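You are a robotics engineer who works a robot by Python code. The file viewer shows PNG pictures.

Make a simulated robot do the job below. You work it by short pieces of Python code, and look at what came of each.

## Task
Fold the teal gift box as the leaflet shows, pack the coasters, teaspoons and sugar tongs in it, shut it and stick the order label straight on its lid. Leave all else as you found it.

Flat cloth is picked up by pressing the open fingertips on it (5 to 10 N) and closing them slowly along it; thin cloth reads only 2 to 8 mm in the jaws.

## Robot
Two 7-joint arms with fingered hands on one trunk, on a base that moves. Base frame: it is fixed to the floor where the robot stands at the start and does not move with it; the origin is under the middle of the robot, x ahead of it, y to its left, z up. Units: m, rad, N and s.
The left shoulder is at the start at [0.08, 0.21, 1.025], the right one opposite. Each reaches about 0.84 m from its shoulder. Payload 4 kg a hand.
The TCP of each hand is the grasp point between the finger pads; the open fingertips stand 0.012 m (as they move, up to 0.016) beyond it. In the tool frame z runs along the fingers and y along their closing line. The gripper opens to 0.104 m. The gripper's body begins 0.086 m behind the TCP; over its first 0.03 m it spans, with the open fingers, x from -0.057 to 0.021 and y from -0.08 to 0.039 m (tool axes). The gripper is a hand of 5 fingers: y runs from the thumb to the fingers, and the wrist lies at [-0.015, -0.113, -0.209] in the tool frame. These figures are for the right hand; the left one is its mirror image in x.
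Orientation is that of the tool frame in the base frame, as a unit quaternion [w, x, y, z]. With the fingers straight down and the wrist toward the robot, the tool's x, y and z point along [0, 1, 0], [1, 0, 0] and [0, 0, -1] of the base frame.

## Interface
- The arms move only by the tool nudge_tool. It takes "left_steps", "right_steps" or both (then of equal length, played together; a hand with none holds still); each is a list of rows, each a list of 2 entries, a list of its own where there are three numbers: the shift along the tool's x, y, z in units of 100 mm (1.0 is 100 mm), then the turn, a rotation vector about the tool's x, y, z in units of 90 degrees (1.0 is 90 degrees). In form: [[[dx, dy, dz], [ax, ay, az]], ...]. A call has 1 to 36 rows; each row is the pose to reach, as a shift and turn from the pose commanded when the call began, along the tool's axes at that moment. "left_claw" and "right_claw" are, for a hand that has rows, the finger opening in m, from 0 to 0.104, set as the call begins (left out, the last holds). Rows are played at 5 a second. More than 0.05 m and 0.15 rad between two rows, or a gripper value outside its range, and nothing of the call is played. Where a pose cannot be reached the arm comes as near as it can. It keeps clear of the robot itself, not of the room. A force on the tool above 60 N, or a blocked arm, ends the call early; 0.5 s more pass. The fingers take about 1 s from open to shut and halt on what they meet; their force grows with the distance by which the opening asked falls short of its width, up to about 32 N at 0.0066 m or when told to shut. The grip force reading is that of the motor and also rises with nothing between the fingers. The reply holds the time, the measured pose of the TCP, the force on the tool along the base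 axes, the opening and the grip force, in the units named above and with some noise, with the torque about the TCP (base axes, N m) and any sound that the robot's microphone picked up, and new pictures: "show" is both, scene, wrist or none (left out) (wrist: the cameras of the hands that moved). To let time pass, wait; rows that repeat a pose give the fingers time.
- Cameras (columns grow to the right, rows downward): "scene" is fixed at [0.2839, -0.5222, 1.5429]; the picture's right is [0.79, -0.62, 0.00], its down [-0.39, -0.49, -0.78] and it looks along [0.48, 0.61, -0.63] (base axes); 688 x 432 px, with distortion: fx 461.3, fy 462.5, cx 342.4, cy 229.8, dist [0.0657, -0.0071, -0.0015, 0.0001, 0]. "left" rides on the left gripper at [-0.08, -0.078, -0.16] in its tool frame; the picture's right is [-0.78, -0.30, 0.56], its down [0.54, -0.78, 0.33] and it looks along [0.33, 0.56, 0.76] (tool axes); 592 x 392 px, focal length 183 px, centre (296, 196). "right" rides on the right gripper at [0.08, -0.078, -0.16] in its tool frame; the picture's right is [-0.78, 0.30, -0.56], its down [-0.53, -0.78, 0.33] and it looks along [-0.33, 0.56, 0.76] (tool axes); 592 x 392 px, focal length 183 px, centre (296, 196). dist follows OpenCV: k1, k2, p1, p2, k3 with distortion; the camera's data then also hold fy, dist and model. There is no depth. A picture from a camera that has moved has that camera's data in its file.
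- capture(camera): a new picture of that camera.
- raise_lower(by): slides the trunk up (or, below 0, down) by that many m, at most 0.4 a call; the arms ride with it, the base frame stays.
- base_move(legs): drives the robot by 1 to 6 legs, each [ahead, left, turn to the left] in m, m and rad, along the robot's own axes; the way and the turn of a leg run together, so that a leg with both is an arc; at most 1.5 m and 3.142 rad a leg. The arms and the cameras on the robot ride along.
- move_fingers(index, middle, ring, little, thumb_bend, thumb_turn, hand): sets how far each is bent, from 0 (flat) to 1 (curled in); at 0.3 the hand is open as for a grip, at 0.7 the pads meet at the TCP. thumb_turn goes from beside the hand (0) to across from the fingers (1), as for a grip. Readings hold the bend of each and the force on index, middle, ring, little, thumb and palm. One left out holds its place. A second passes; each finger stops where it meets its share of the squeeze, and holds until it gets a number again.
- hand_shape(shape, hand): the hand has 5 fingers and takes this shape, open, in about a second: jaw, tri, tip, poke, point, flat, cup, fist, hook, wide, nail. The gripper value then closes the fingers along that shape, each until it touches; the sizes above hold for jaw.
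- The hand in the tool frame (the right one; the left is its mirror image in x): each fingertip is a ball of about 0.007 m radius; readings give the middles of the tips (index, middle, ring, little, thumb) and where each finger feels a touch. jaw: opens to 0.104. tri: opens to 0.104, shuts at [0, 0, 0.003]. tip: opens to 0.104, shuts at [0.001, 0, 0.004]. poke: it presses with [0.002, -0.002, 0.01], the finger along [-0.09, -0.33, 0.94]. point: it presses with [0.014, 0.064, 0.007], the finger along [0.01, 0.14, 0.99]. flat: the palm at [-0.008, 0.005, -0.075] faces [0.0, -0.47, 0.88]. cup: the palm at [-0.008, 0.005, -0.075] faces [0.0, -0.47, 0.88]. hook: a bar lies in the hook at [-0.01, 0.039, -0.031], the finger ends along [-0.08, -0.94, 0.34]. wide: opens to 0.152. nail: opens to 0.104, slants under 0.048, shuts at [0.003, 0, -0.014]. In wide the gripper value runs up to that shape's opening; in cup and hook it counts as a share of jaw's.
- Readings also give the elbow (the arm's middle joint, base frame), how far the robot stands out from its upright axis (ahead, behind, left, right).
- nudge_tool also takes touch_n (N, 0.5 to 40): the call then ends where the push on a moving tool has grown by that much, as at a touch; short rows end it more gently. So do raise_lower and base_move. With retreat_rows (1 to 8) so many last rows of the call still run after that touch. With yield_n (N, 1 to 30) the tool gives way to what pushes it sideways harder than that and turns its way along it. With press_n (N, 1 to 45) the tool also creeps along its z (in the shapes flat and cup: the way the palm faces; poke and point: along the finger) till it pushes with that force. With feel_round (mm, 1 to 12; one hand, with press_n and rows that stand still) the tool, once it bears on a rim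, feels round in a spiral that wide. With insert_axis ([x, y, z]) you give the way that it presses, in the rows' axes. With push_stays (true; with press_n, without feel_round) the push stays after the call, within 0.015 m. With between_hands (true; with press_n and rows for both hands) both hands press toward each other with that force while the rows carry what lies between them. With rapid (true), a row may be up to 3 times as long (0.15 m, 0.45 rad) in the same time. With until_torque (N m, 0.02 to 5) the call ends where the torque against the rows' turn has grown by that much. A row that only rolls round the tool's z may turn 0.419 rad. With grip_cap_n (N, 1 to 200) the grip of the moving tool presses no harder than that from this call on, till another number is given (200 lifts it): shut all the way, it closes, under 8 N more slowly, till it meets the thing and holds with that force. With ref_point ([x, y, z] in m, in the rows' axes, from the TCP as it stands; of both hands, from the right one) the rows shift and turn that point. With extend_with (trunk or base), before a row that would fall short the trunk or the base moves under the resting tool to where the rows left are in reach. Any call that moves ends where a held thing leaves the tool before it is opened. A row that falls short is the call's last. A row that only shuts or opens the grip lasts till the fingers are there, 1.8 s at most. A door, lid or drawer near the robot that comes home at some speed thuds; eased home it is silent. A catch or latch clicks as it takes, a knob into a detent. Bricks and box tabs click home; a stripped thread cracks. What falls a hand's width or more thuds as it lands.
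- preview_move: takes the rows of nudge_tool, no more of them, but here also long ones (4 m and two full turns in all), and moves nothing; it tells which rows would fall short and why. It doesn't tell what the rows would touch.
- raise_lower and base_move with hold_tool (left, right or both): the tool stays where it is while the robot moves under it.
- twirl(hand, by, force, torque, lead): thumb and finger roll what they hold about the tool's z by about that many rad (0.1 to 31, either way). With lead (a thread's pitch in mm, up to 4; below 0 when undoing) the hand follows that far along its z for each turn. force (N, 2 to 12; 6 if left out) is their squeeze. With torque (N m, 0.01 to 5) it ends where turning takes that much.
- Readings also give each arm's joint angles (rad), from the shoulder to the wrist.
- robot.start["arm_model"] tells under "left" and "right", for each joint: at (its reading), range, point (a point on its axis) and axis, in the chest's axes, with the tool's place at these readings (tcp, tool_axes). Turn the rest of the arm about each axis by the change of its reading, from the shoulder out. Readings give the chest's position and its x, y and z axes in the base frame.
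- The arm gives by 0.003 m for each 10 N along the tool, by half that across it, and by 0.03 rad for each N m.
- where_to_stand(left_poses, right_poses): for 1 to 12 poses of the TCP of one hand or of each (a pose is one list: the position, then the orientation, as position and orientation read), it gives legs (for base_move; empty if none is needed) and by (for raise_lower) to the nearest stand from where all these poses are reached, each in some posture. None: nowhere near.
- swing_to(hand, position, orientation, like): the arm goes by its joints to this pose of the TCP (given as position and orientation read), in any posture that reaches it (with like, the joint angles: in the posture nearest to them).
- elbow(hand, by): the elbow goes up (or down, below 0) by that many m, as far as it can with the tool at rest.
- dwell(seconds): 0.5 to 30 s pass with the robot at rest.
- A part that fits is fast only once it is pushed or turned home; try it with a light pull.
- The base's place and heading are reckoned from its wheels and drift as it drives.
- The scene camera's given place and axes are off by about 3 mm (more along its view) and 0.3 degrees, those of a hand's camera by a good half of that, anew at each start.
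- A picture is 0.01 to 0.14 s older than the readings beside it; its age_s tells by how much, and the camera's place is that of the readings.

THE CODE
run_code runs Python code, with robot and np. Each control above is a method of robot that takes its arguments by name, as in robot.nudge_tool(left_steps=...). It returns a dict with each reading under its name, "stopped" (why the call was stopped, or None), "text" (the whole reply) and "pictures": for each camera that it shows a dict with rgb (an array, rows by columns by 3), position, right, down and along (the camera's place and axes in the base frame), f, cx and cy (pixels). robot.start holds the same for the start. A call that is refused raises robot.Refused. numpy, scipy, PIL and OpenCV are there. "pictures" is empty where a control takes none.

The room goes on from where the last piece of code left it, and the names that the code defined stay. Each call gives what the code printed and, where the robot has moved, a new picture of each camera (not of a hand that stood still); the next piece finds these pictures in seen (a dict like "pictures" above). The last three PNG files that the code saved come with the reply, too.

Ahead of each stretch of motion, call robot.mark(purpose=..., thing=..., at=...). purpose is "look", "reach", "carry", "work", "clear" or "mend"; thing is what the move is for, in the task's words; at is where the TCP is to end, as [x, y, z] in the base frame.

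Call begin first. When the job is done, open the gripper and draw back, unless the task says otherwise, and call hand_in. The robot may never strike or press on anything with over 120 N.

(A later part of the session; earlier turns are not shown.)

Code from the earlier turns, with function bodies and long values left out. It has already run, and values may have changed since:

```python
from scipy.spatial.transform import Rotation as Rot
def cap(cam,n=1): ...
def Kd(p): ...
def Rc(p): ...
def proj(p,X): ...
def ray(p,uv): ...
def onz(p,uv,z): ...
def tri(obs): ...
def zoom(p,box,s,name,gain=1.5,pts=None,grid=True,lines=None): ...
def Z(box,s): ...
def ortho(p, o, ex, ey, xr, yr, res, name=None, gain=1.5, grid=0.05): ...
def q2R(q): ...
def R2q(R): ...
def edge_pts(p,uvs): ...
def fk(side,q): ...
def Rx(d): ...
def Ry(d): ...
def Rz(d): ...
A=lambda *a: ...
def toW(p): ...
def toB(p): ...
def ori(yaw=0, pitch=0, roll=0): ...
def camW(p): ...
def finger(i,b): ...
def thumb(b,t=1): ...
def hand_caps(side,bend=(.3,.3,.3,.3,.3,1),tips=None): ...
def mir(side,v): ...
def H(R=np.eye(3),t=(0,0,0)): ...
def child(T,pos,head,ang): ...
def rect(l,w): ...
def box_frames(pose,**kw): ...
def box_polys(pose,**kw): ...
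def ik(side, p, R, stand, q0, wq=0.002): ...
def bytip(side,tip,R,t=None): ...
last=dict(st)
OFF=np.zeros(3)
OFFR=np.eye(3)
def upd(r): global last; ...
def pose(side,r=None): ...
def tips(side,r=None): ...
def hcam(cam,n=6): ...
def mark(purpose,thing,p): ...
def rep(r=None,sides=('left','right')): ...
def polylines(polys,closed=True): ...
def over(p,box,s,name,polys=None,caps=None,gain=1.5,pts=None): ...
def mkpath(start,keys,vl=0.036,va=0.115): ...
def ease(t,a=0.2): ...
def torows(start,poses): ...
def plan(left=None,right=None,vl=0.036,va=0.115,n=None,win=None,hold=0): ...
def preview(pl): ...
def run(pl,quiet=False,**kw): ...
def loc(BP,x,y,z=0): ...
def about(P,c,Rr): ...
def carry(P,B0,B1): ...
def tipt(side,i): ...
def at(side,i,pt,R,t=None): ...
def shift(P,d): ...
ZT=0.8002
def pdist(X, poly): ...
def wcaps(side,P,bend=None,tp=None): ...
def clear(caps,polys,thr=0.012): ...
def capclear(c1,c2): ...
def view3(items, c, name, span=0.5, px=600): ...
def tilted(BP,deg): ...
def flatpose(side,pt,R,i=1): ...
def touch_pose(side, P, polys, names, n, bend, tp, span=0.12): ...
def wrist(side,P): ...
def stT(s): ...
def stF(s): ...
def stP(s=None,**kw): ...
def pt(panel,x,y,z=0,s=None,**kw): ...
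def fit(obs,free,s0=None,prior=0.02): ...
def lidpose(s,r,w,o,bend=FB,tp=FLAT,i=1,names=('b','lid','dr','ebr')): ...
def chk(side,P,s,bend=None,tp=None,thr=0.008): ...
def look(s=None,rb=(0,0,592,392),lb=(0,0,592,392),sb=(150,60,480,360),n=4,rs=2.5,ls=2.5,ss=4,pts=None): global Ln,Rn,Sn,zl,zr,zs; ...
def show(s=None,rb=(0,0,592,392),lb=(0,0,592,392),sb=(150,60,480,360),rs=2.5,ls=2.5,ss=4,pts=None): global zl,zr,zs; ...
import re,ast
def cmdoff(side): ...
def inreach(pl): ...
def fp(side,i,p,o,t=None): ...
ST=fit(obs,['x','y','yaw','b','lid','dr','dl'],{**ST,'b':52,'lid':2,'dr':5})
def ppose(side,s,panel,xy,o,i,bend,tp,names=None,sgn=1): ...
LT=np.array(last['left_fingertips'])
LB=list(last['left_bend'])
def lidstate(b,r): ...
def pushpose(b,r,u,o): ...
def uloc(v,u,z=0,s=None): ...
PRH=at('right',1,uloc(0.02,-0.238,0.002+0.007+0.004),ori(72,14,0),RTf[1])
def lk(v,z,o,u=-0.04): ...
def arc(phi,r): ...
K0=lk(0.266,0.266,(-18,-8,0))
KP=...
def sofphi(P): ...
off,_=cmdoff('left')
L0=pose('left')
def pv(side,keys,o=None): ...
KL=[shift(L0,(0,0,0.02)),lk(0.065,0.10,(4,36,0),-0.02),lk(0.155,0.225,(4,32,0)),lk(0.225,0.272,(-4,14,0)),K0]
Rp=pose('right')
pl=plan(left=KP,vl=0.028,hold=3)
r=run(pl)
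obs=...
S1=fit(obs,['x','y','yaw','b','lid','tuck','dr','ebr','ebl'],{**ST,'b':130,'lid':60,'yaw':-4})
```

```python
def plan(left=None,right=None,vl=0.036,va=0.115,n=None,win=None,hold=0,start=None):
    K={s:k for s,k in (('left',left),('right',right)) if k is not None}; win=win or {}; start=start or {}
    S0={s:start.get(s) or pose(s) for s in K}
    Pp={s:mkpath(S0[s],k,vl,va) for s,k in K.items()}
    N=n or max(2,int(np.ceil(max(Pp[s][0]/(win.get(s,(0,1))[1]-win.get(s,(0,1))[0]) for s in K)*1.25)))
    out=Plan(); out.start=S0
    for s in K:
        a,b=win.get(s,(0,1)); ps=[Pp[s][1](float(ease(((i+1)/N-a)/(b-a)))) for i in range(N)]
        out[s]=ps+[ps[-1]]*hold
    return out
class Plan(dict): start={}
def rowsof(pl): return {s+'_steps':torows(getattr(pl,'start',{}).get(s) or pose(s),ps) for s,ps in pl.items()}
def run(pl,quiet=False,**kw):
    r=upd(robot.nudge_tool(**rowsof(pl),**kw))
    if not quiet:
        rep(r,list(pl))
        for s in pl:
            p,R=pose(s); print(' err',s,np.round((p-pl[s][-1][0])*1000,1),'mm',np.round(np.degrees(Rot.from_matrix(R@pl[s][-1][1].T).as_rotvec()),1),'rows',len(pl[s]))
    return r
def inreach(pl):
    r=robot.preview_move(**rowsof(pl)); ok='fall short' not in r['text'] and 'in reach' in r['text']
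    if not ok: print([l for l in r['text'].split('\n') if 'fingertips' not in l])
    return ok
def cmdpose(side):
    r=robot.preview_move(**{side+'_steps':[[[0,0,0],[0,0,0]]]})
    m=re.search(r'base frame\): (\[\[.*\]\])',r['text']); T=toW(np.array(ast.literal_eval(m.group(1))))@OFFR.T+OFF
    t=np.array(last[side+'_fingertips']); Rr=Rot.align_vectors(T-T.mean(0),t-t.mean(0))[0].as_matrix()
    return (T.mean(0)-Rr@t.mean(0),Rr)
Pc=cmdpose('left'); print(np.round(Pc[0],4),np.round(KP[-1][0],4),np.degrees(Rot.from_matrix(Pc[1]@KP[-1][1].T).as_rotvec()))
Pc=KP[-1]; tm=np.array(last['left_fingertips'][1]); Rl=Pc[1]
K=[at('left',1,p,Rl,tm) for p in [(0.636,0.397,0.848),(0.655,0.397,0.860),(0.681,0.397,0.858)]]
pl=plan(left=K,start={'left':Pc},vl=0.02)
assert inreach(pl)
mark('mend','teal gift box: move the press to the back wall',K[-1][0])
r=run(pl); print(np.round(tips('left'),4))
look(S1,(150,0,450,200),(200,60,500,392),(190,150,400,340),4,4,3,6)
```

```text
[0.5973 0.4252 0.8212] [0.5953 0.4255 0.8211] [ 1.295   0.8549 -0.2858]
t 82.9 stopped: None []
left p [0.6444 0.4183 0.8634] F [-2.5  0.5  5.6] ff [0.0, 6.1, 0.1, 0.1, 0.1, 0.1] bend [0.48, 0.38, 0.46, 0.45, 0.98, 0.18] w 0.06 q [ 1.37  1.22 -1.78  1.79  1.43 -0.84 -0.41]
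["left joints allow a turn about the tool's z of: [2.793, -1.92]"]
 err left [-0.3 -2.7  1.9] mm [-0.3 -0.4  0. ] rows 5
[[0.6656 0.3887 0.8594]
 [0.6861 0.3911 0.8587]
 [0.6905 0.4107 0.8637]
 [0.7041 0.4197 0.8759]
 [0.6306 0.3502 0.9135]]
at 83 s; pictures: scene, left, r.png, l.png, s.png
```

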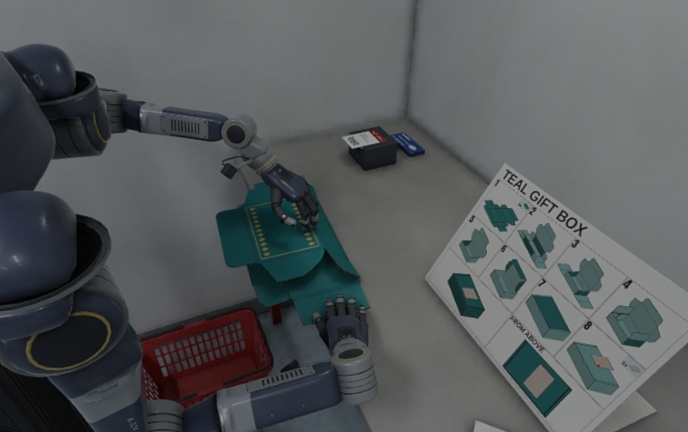

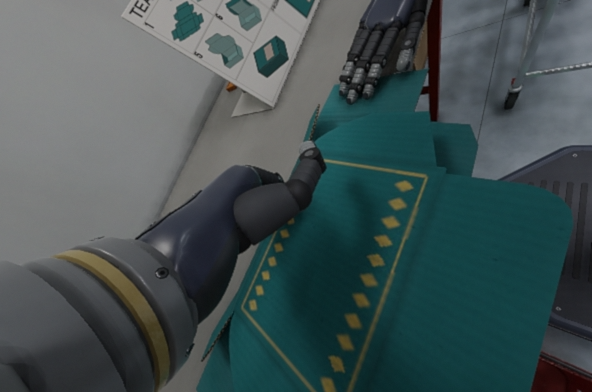

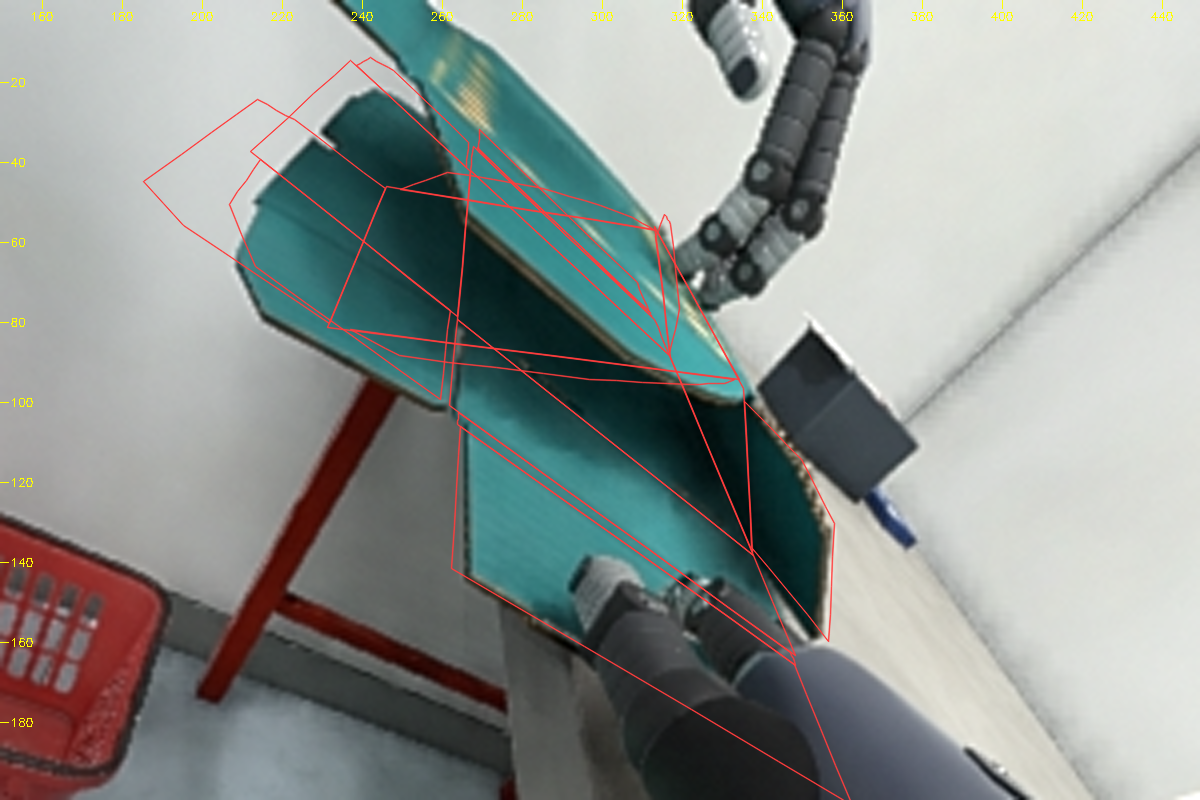

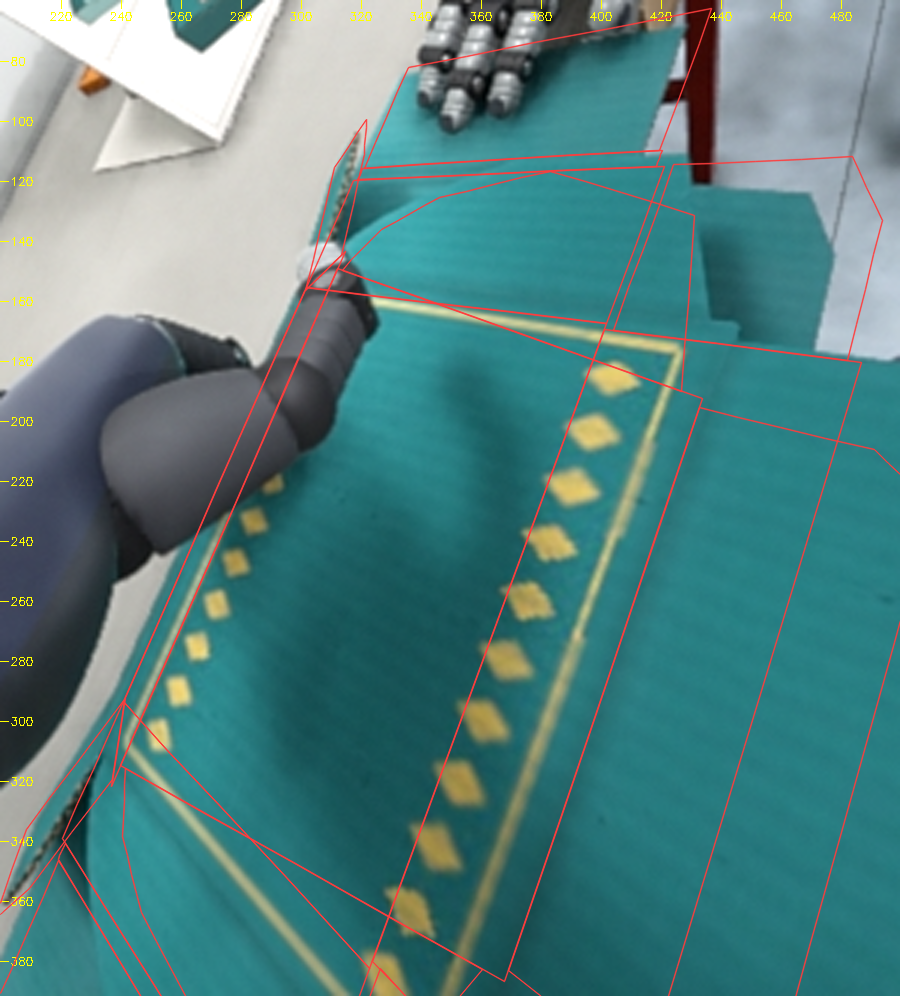

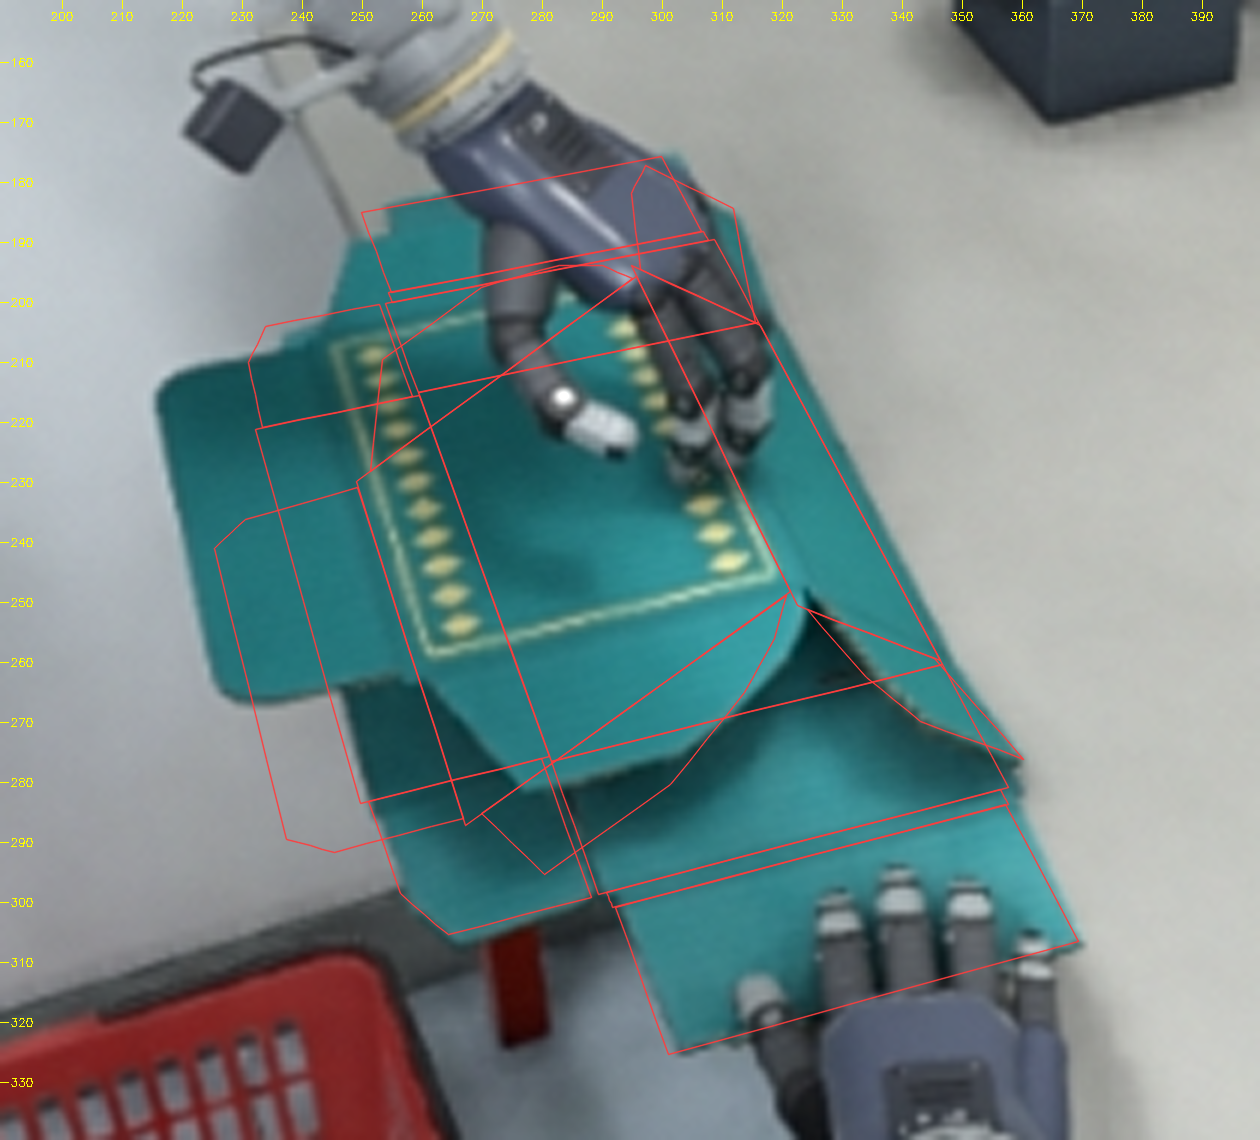

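```python
Pc=K[-1]
K=[at('left',1,p,Rl,tm) for p in [(0.678,0.397,0.84),(0.675,0.397,0.812)]]
pl=plan(left=K,start={'left':Pc},vl=0.008)
assert inreach(pl)
mark('work','teal gift box: crease the back wall',K[-1][0])
r=run(pl,touch_n=9); print(np.round(tips('left'),4))
look(S1,(150,0,450,200),(200,60,500,392),(190,150,400,340),4,4,3,6)
```

```text
t 84.2 stopped: stopped in row 3 (left hand): the force on the tool changed by as much as was asked; the commanded pose now lies on the row's line, as far along as the tool got []
left p [0.6452 0.4183 0.8618] F [-2.4  1.8  6.6] ff [0.1, 6.5, 0.0, 0.0, 0.1, 0.0] bend [0.48, 0.38, 0.46, 0.45, 0.99, 0.2] w 0.0596 q [ 1.38  1.2  -1.78  1.79  1.42 -0.83 -0.43]
["left joints allow a turn about the tool's z of: [2.967, -1.92]", "stopped in row 3 (left hand): the force on the tool changed by as much as was asked; the commanded pose now lies on the row's line, as far along as the tool got"]
 err left [ 6.5 -2.7 46.3] mm [-0.9 -1.2  0.1] rows 8
[[0.6665 0.3887 0.8584]
 [0.6871 0.3911 0.858 ]
 [0.6914 0.4108 0.8628]
 [0.7048 0.4199 0.8751]
 [0.6299 0.3518 0.9132]]
at 84 s; pictures: scene, r.png, l.png, s.png
```

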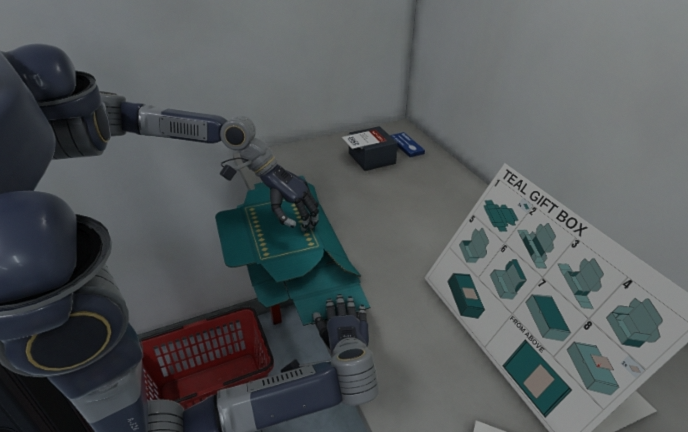

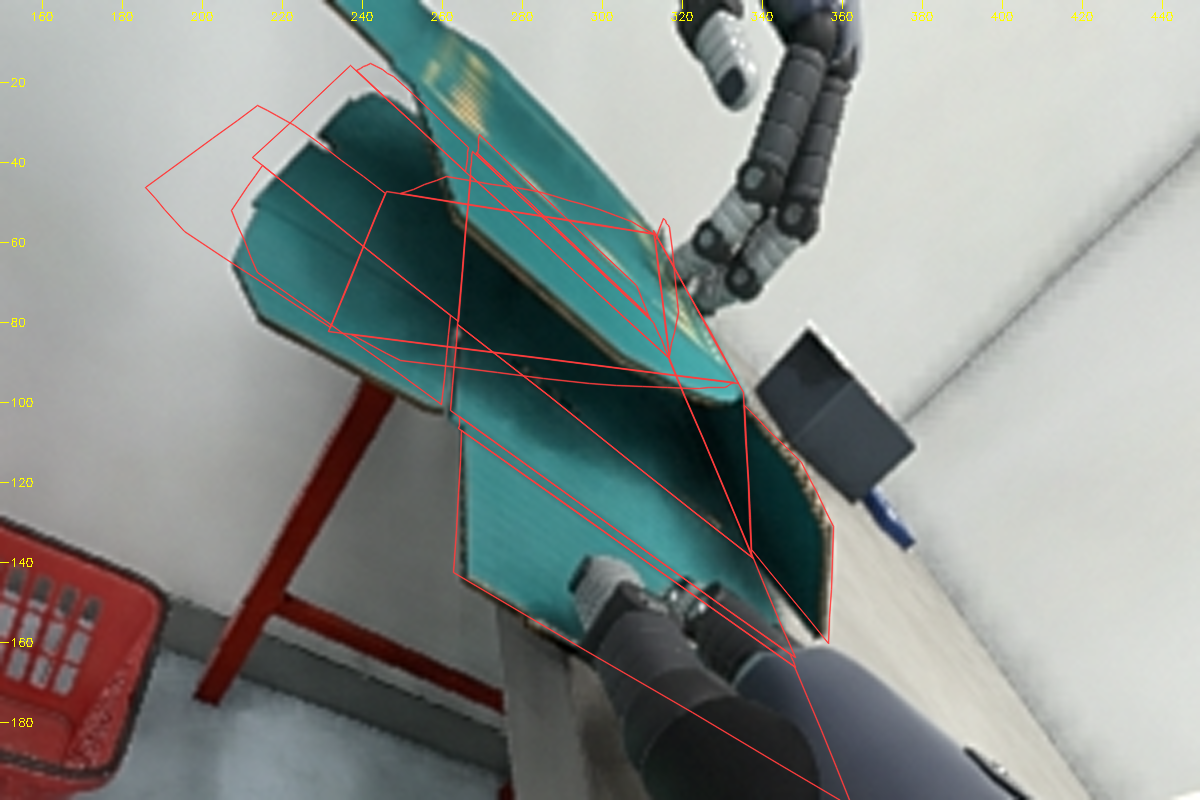

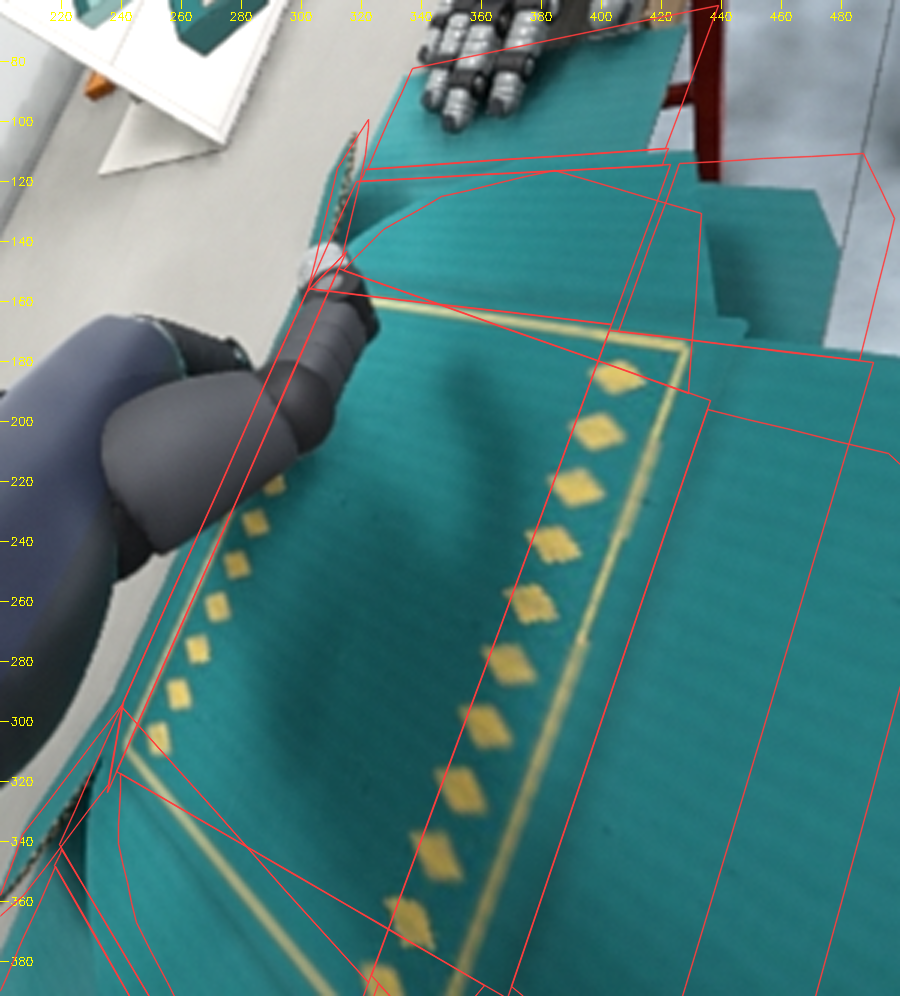

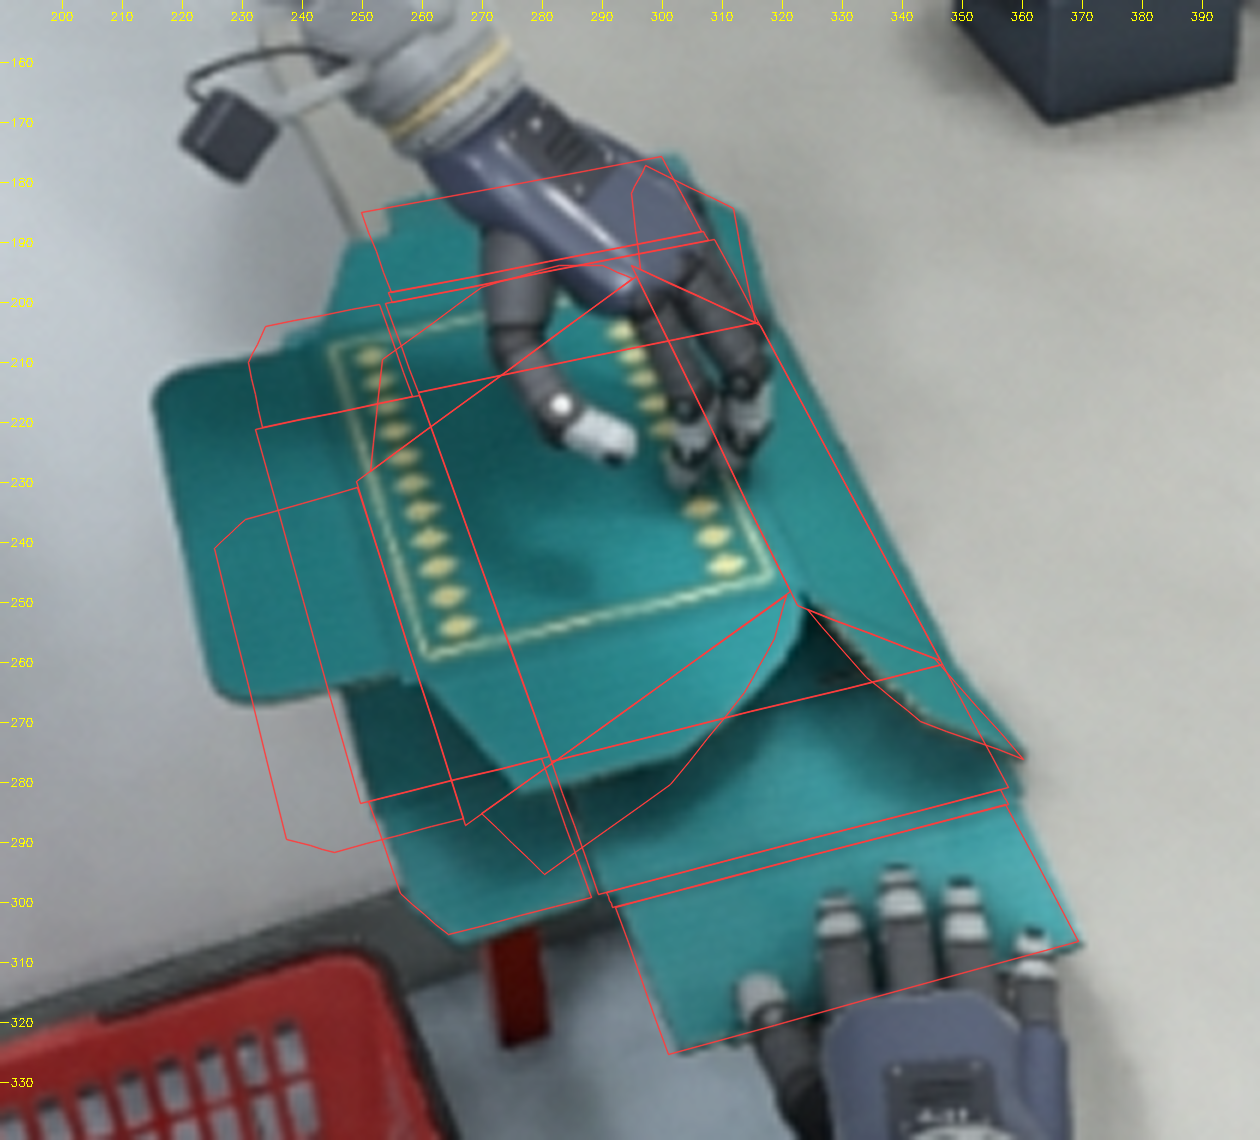

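```python
mark('work','teal gift box: hold the back crease',pose('left')[0])
for d in (1.0,6.0,6.0):
    r=upd(robot.dwell(seconds=d)); print(r['time'],np.round(toW(r['left_ft_force']),2),r['left_finger forces'],np.round(tips('left')[1],4),np.round(toW(r['right_ft_force']),1))
print(r['text'][:600])
```

```text
85.2 [-2.33  0.23  7.4 ] [0.0, 7.7, 0.1, 0.0, 0.0, 0.1] [0.6867 0.3908 0.8576] [ 0.9 -0.5 20. ]
91.2 [-2.57 -0.45  8.9 ] [0.0, 7.9, 0.0, 0.0, 0.1, 0.1] [0.6867 0.3908 0.8576] [ 1.3 -1.  21.2]
97.2 [-2.33  0.64  7.7 ] [0.0, 7.8, 0.0, 0.0, 0.1, 0.0] [0.6866 0.3909 0.8576] [ 1.6 -1.1 21.3]
time: 97.2
left_position: [0.7291, 0.2452, 0.862]
left_orientation: [0.005, 0.964, 0.265, 0.005]
left_ft_force: [-2.1, 1.2, 7.7]
left_mean force: [-2.93, 0.46, 7.75]
left_moment: [-0.31, -0.22, -0.1]
left_grip_width: 0.0601
left_grip_force: 3.8
left_shape: fingers
left_bend: [0.48, 0.38, 0.46, 0.45, 0.97, 0.2]
left_finger forces: [0.0, 7.8, 0.0, 0.0, 0.1, 0.0]
left_fingertips: [[-0.006, 0.0359, 0.0043], [0.0094, 0.049, 0.0051], [0.0272, 0.038, 0.0001], [0.0432, 0.0414, -0.0121], [-0.0578, 0.0373, -0.0506]]
left_touch: [-, [0.0111, 0.0501, 0.0129], -, -, -]
left_joint angles: [1.377, 1.206, -1.
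at 97 s; pictures: scene
```

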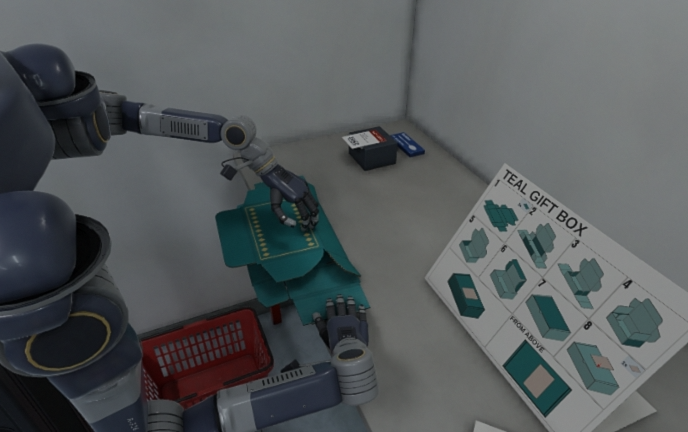

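```python
obs=[(Sn,'il',(0.074,-0.075),(302.5,175)),(Sn,'ir',(0.074,0.075),(370,307)),(Sn,'b',(0.074,-0.1205),(323.5,249)),(Sn,'efr',(0.075,-0.055),(266,307)),
(Sn,'tuck',(0.066,0.092),(215.5,216)),(Sn,'tuck',(0.066,-0.092),(225.5,264)),(Sn,'dr',(0.065,0.125),(277.5,282)),(Sn,'lid',(0.156,-0.112),(257.5,262.5)),
(Rn,'b',(0.074,-0.1205),(334,99)),(Rn,'ir',(0.074,-0.075),(264,144)),(Rn,'efr',(0.075,-0.055),(214,80)),(Rn,'efr',(0.075,-0.003),(260,102.5)),(Rn,'dr',(0.065,0.125),(263,54)),(Rn,'ebr',(0.075,0.003),(355,160))]
S2=fit(obs,['x','y','yaw','b','lid','tuck','dr','ebr','f'],{**S1,'lid':40,'tuck':0,'dr':15})
from scipy.optimize import brentq
LT=np.array(last['left_fingertips']); LB=list(last['left_bend'])
def qs(b,d,b0=58,l0=26):
    Mw=0.25*np.radians(b-b0)
    g=lambda l: l0+np.degrees(Mw*d/(d+0.074*np.cos(np.radians(l)))/0.23)-l
    return {**S2,'b':b,'lid':brentq(g,0,89),'tuck':0}
KR=[]
for b,d,o in [(125,0.025,(-45,-6,0)),(110,0.055,(-45,-12,0)),(95,0.11,(-45,-14,0)),(78,0.17,(-40,-14,0)),(66,0.205,(-35,-12,0))]:
    s=qs(b,d); pn,rr=('tuck',d-0.156) if d>0.156 else ('lid',d)
    P,who,xy=ppose('left',s,pn,(rr,-0.035),o,0,LB,LT,names=['b','lid','tuck'],sgn=1); KR.append(P)
    print(b,round(s['lid']),who,xy,np.round(P[0]+P[1]@LT[0],3),np.round(wrist('left',P),2),clear(wcaps('left',P,LB,LT),stP(s),0.01))
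print(np.round(pt('tuck',0.066,-0.035,s={**S2,'b':56,'lid':26,'tuck':0}),3))
```

```text
{'x': 0.6746, 'y': 0.4281, 'yaw': -5.1, 'b': 140.2, 'lid': 40.9, 'tuck': 0.8, 'dr': 9.2, 'ebr': -7.4, 'f': -12.8}
res [0.7 0.2 0.8 0.4 1.3 1.4 1.5 2.  3.8 0.8 0.3 2.1 0.2 1.8]
Traceback (most recent call last):
  File "code67", line 13, in <module>
    s=qs(b,d); pn,rr=('tuck',d-0.156) if d>0.156 else ('lid',d)
  File "code67", line 10, in qs
    return {**S2,'b':b,'lid':brentq(g,0,89),'tuck':0}
                             ~~~~~~^^^^^^^^
ValueError: f(a) and f(b) must have different signs
at 97 s; pictures: none, as the robot has not moved
```

```python
def qs(b,d,b0=60,l0=29):
    Mw=0.22*np.radians(b-b0)
    g=lambda l: l0+np.degrees(Mw*d/(d+0.074*np.cos(np.radians(l)))/0.4)-l
    return {**S2,'b':b,'lid':brentq(g,0,89),'tuck':0}
KR=[]
for b,d,o in [(125,0.03,(-45,-4,0)),(110,0.06,(-45,-10,0)),(95,0.11,(-45,-14,0)),(78,0.17,(-40,-14,0)),(66,0.205,(-35,-12,0))]:
    s=qs(b,d); pn,rr=('tuck',d-0.156) if d>0.156 else ('lid',d)
    P,who,xy=ppose('left',s,pn,(rr,-0.035),o,0,LB,LT,names=['b','lid','tuck'],sgn=1); KR.append(P)
    print(b,round(s['lid']),who,xy,np.round(P[0]+P[1]@LT[0],3),np.round(wrist('left',P),2),clear(wcaps('left',P,LB,LT),stP(s),0.01))
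print(np.round(pt('tuck',0.066,-0.035,s={**S2,'b':56,'lid':26,'tuck':0}),3)); print(np.round(tips('left')[0],3))
```

```text
125 42 f0/lid [ 0.03  -0.035] [0.68  0.392 0.876] [0.61 0.51 1.1 ] {'f0/lid': 0, 'f1/lid': 3, 'f1/b': 7, 'f2/lid': 10}
110 44 f0/lid [ 0.06  -0.035] [0.674 0.393 0.904] [0.62 0.49 1.14] {'f0/lid': 0, 'f1/lid': 6}
95 42 f0/lid [ 0.11  -0.035] [0.668 0.393 0.955] [0.62 0.48 1.2 ] {'f0/lid': 0}
78 36 f0/tuck [ 0.014 -0.035] [0.702 0.391 1.032] [0.65 0.47 1.27] {'f0/tuck': 0, 'th/tuck': 3, 'f0/lid': 9}
66 32 f0/tuck [ 0.049 -0.035] [0.76  0.385 1.073] [0.7  0.47 1.31] {'f0/tuck': 0}
[0.822 0.38  1.083]
[0.666 0.389 0.858]
at 97 s; pictures: none, as the robot has not moved
```

```python
K=KR+[at('left',0,(0.808,0.385,1.094),ori(-32,-8,0),LT[0]),at('left',0,(0.812,0.385,1.108),ori(-30,-4,0),LT[0])]
pl=plan(left=K,vl=0.028); print(len(pl['left'])); assert inreach(pl)
mark('clear','teal gift box: let the lid rise',K[-1][0])
r=run(pl); print(np.round(tips('left'),4))
S3={**S2,'b':58,'lid':28,'tuck':0,'ebr':0,'ebl':0}
look(S3,(150,0,520,200),(200,0,592,392),(190,90,440,340),4,4,3,5)
```

```text
15
t 101.5 stopped: None []
left p [0.7871 0.4075 1.1091] F [-0.2  0.7  0.3] ff [0.0, 0.0, 0.0, 0.0, 0.0, 0.1] bend [0.47, 0.36, 0.46, 0.45, 0.97, 0.17] w 0.0584 q [ 0.84  1.76 -1.33  1.28  1.71 -1.29 -0.05]
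["left joints allow a turn about the tool's z of: [1.222, 0.0]"]
 err left [ 2.8 -0.4 -5.7] mm [0.4 0.5 0.1] rows 15
[[0.8157 0.3834 1.1021]
 [0.8354 0.3921 1.099 ]
 [0.8335 0.4122 1.106 ]
 [0.8452 0.4239 1.1179]
 [0.7934 0.3377 1.1544]]
at 101 s; pictures: scene, left, r.png, l.png, s.png
```

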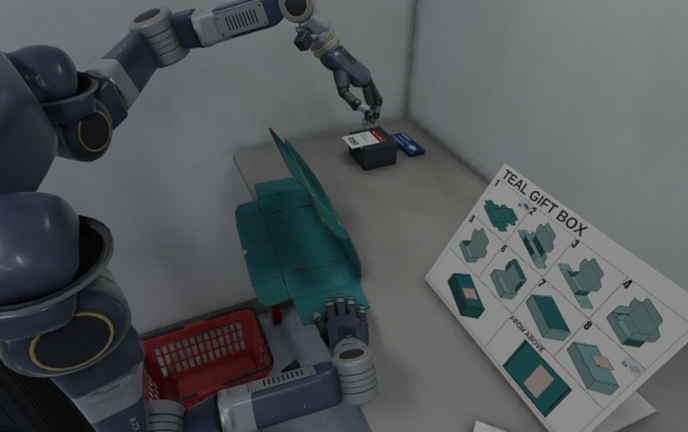

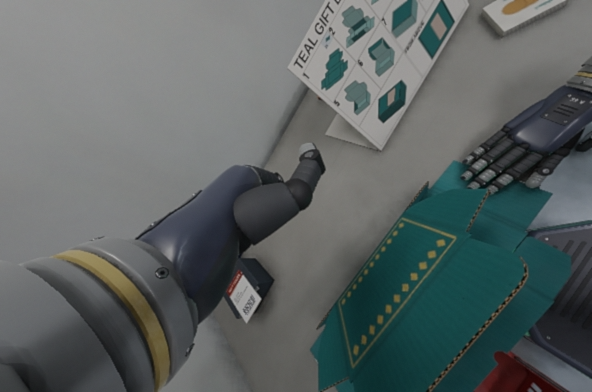

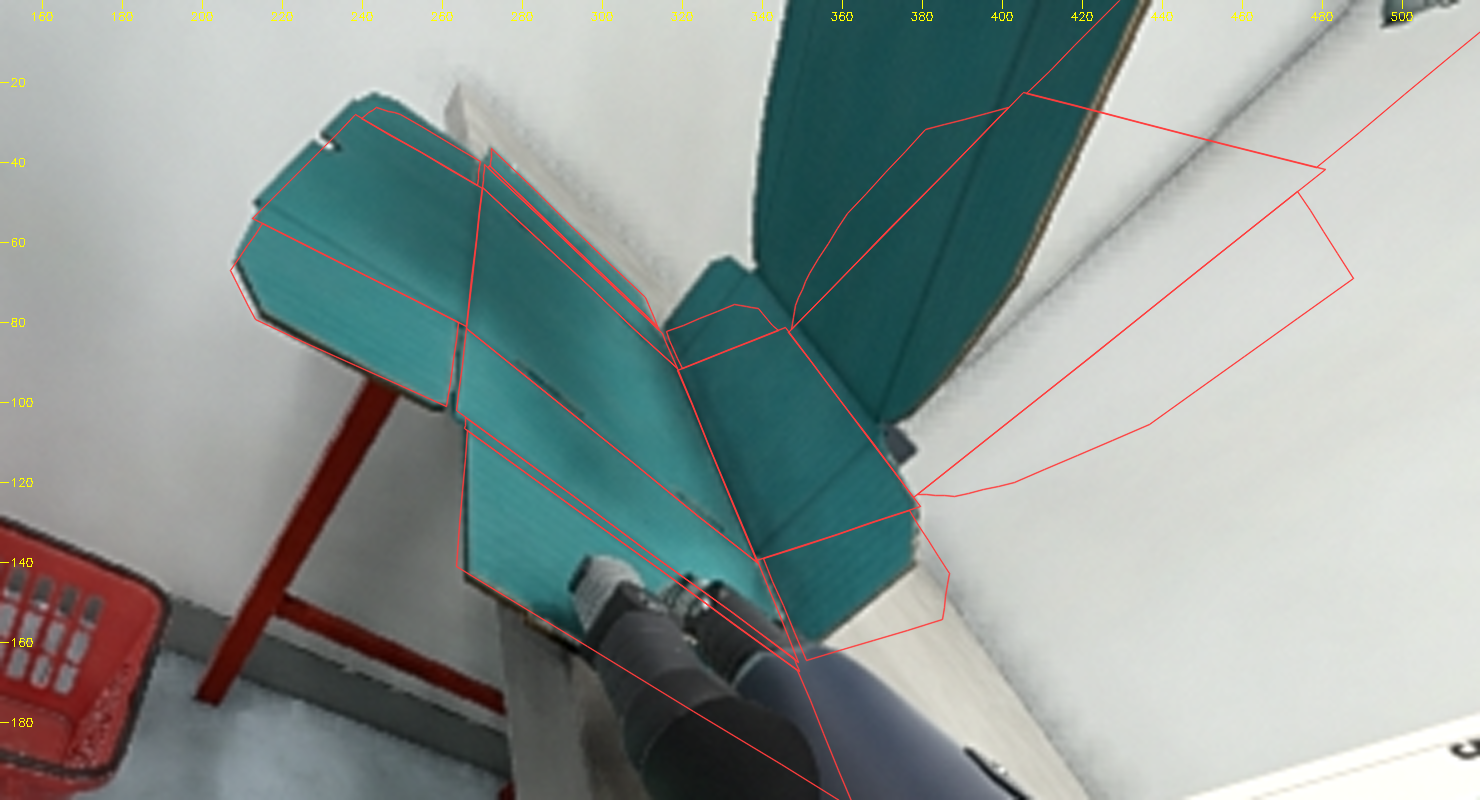

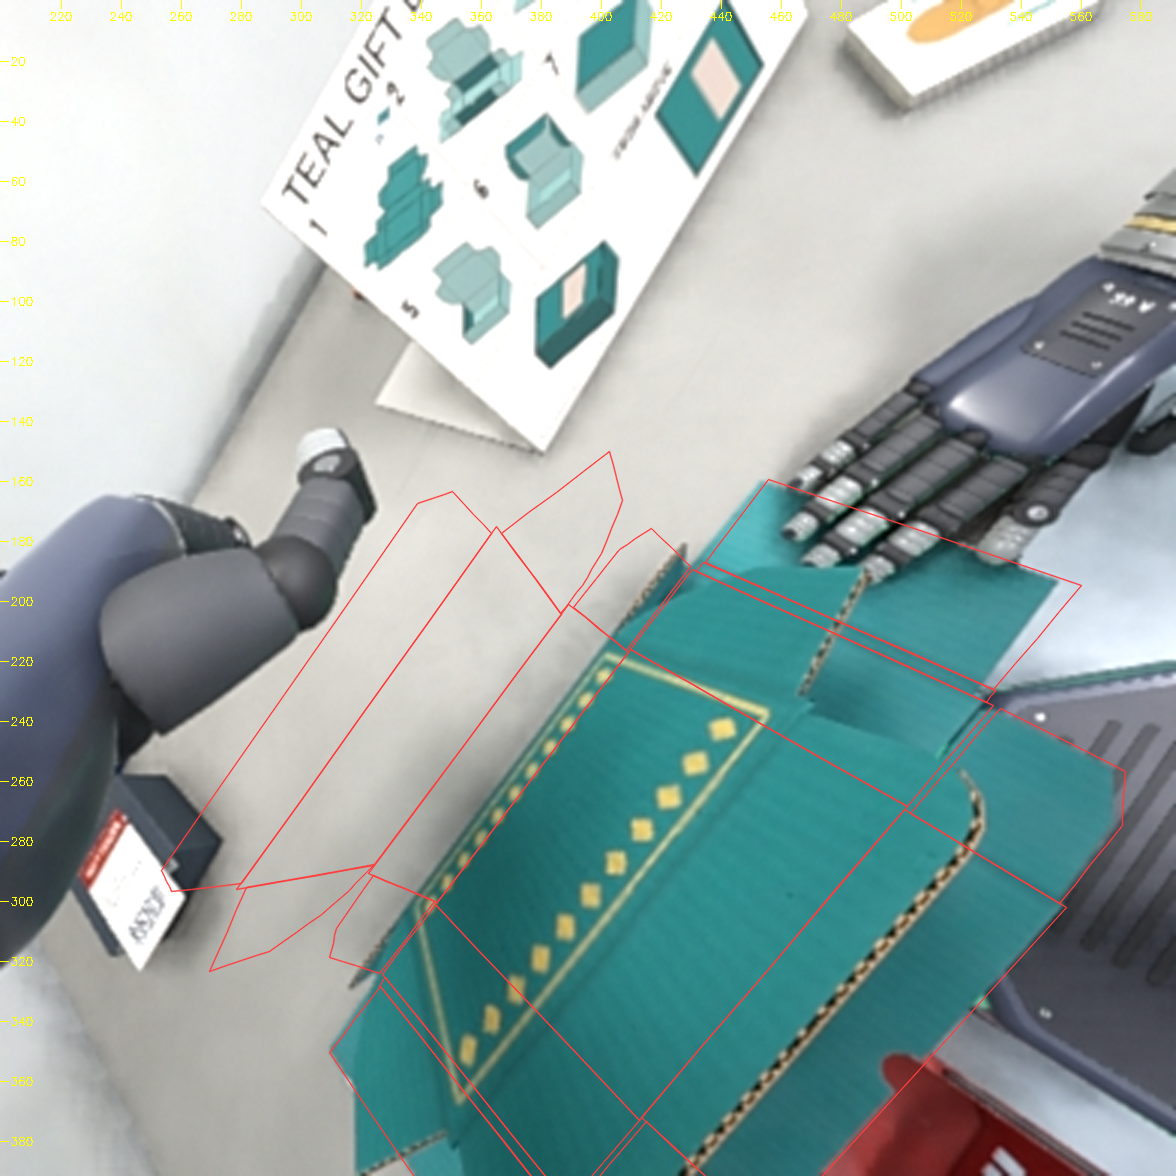

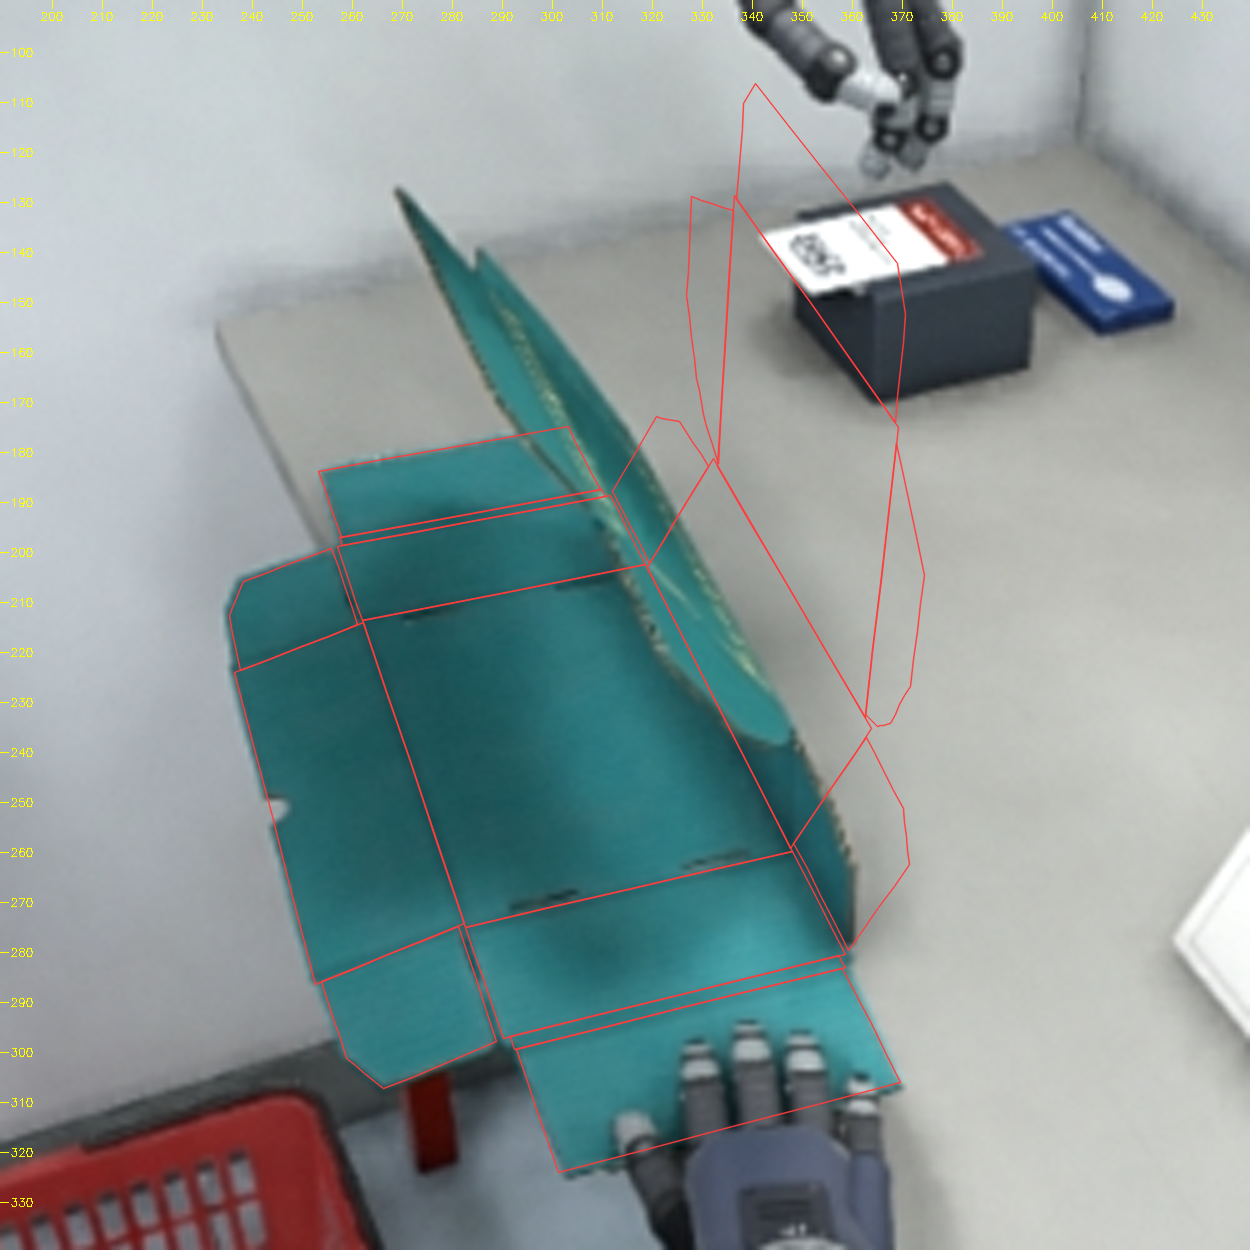

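```python
obs=[(Sn,'il',(0.074,-0.075),(303,175)),(Sn,'ir',(0.074,0.075),(370,306.7)),(Sn,'ir',(0.074,-0.075),(302,324.7)),(Sn,'b',(0.074,-0.1205),(348,235.5)),(Sn,'efr',(0.075,-0.055),(266,307)),
(Sn,'tuck',(0.066,0.092),(269,127)),(Sn,'dl',(0.065,-0.125),(285.5,139.5)),(Sn,'ebr',(0.075,0.055),(360.5,263)),(Sn,'ebr',(0.075,0.003),(360,279)),
(Rn,'b',(0.074,-0.1205),(371,107)),(Rn,'b',(0.074,0.1205),(338,67)),(Rn,'ir',(0.074,-0.075),(265,144)),(Rn,'efr',(0.075,-0.055),(214,79)),(Rn,'efr',(0.075,-0.003),(260,102.5)),(Rn,'ebr',(0.075,0.055),(378,141)),(Rn,'dr',(0.065,0.068),(404,70)),
(Ln,'dr',(0.065,0.125),(489,189)),(Ln,'lid',(0.156,-0.112),(470,233)),(Ln,'ebr',(0.075,0.055),(428,181)),(Ln,'ebl',(0.075,-0.055),(316,329)),(Ln,'tuck',(0.066,-0.092),(528,272))]
S3=fit(obs,['x','y','yaw','b','lid','tuck','dr','dl','ebr','ebl','f'],{**S3,'b':92,'lid':40})
ST=dict(S3)
show(S3,(150,0,520,200),(200,0,592,392),(190,90,440,340),4,3,5,None)
```

```text
{'x': 0.6719, 'y': 0.429, 'yaw': -4.2, 'b': 86.4, 'lid': 35.2, 'tuck': -0.7, 'dr': 11.2, 'dl': 1.8, 'ebr': -0.5, 'ebl': -6.4, 'f': -11.5}
res [2.6 0.7 0.5 1.7 0.5 2.2 1.4 1.4 1.2 2.9 1.3 0.3 0.5 1.8 2.7 1.9 2.9 1.1 1.2 1.6 2.5]
at 101 s; pictures: r.png, l.png, s.png
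```

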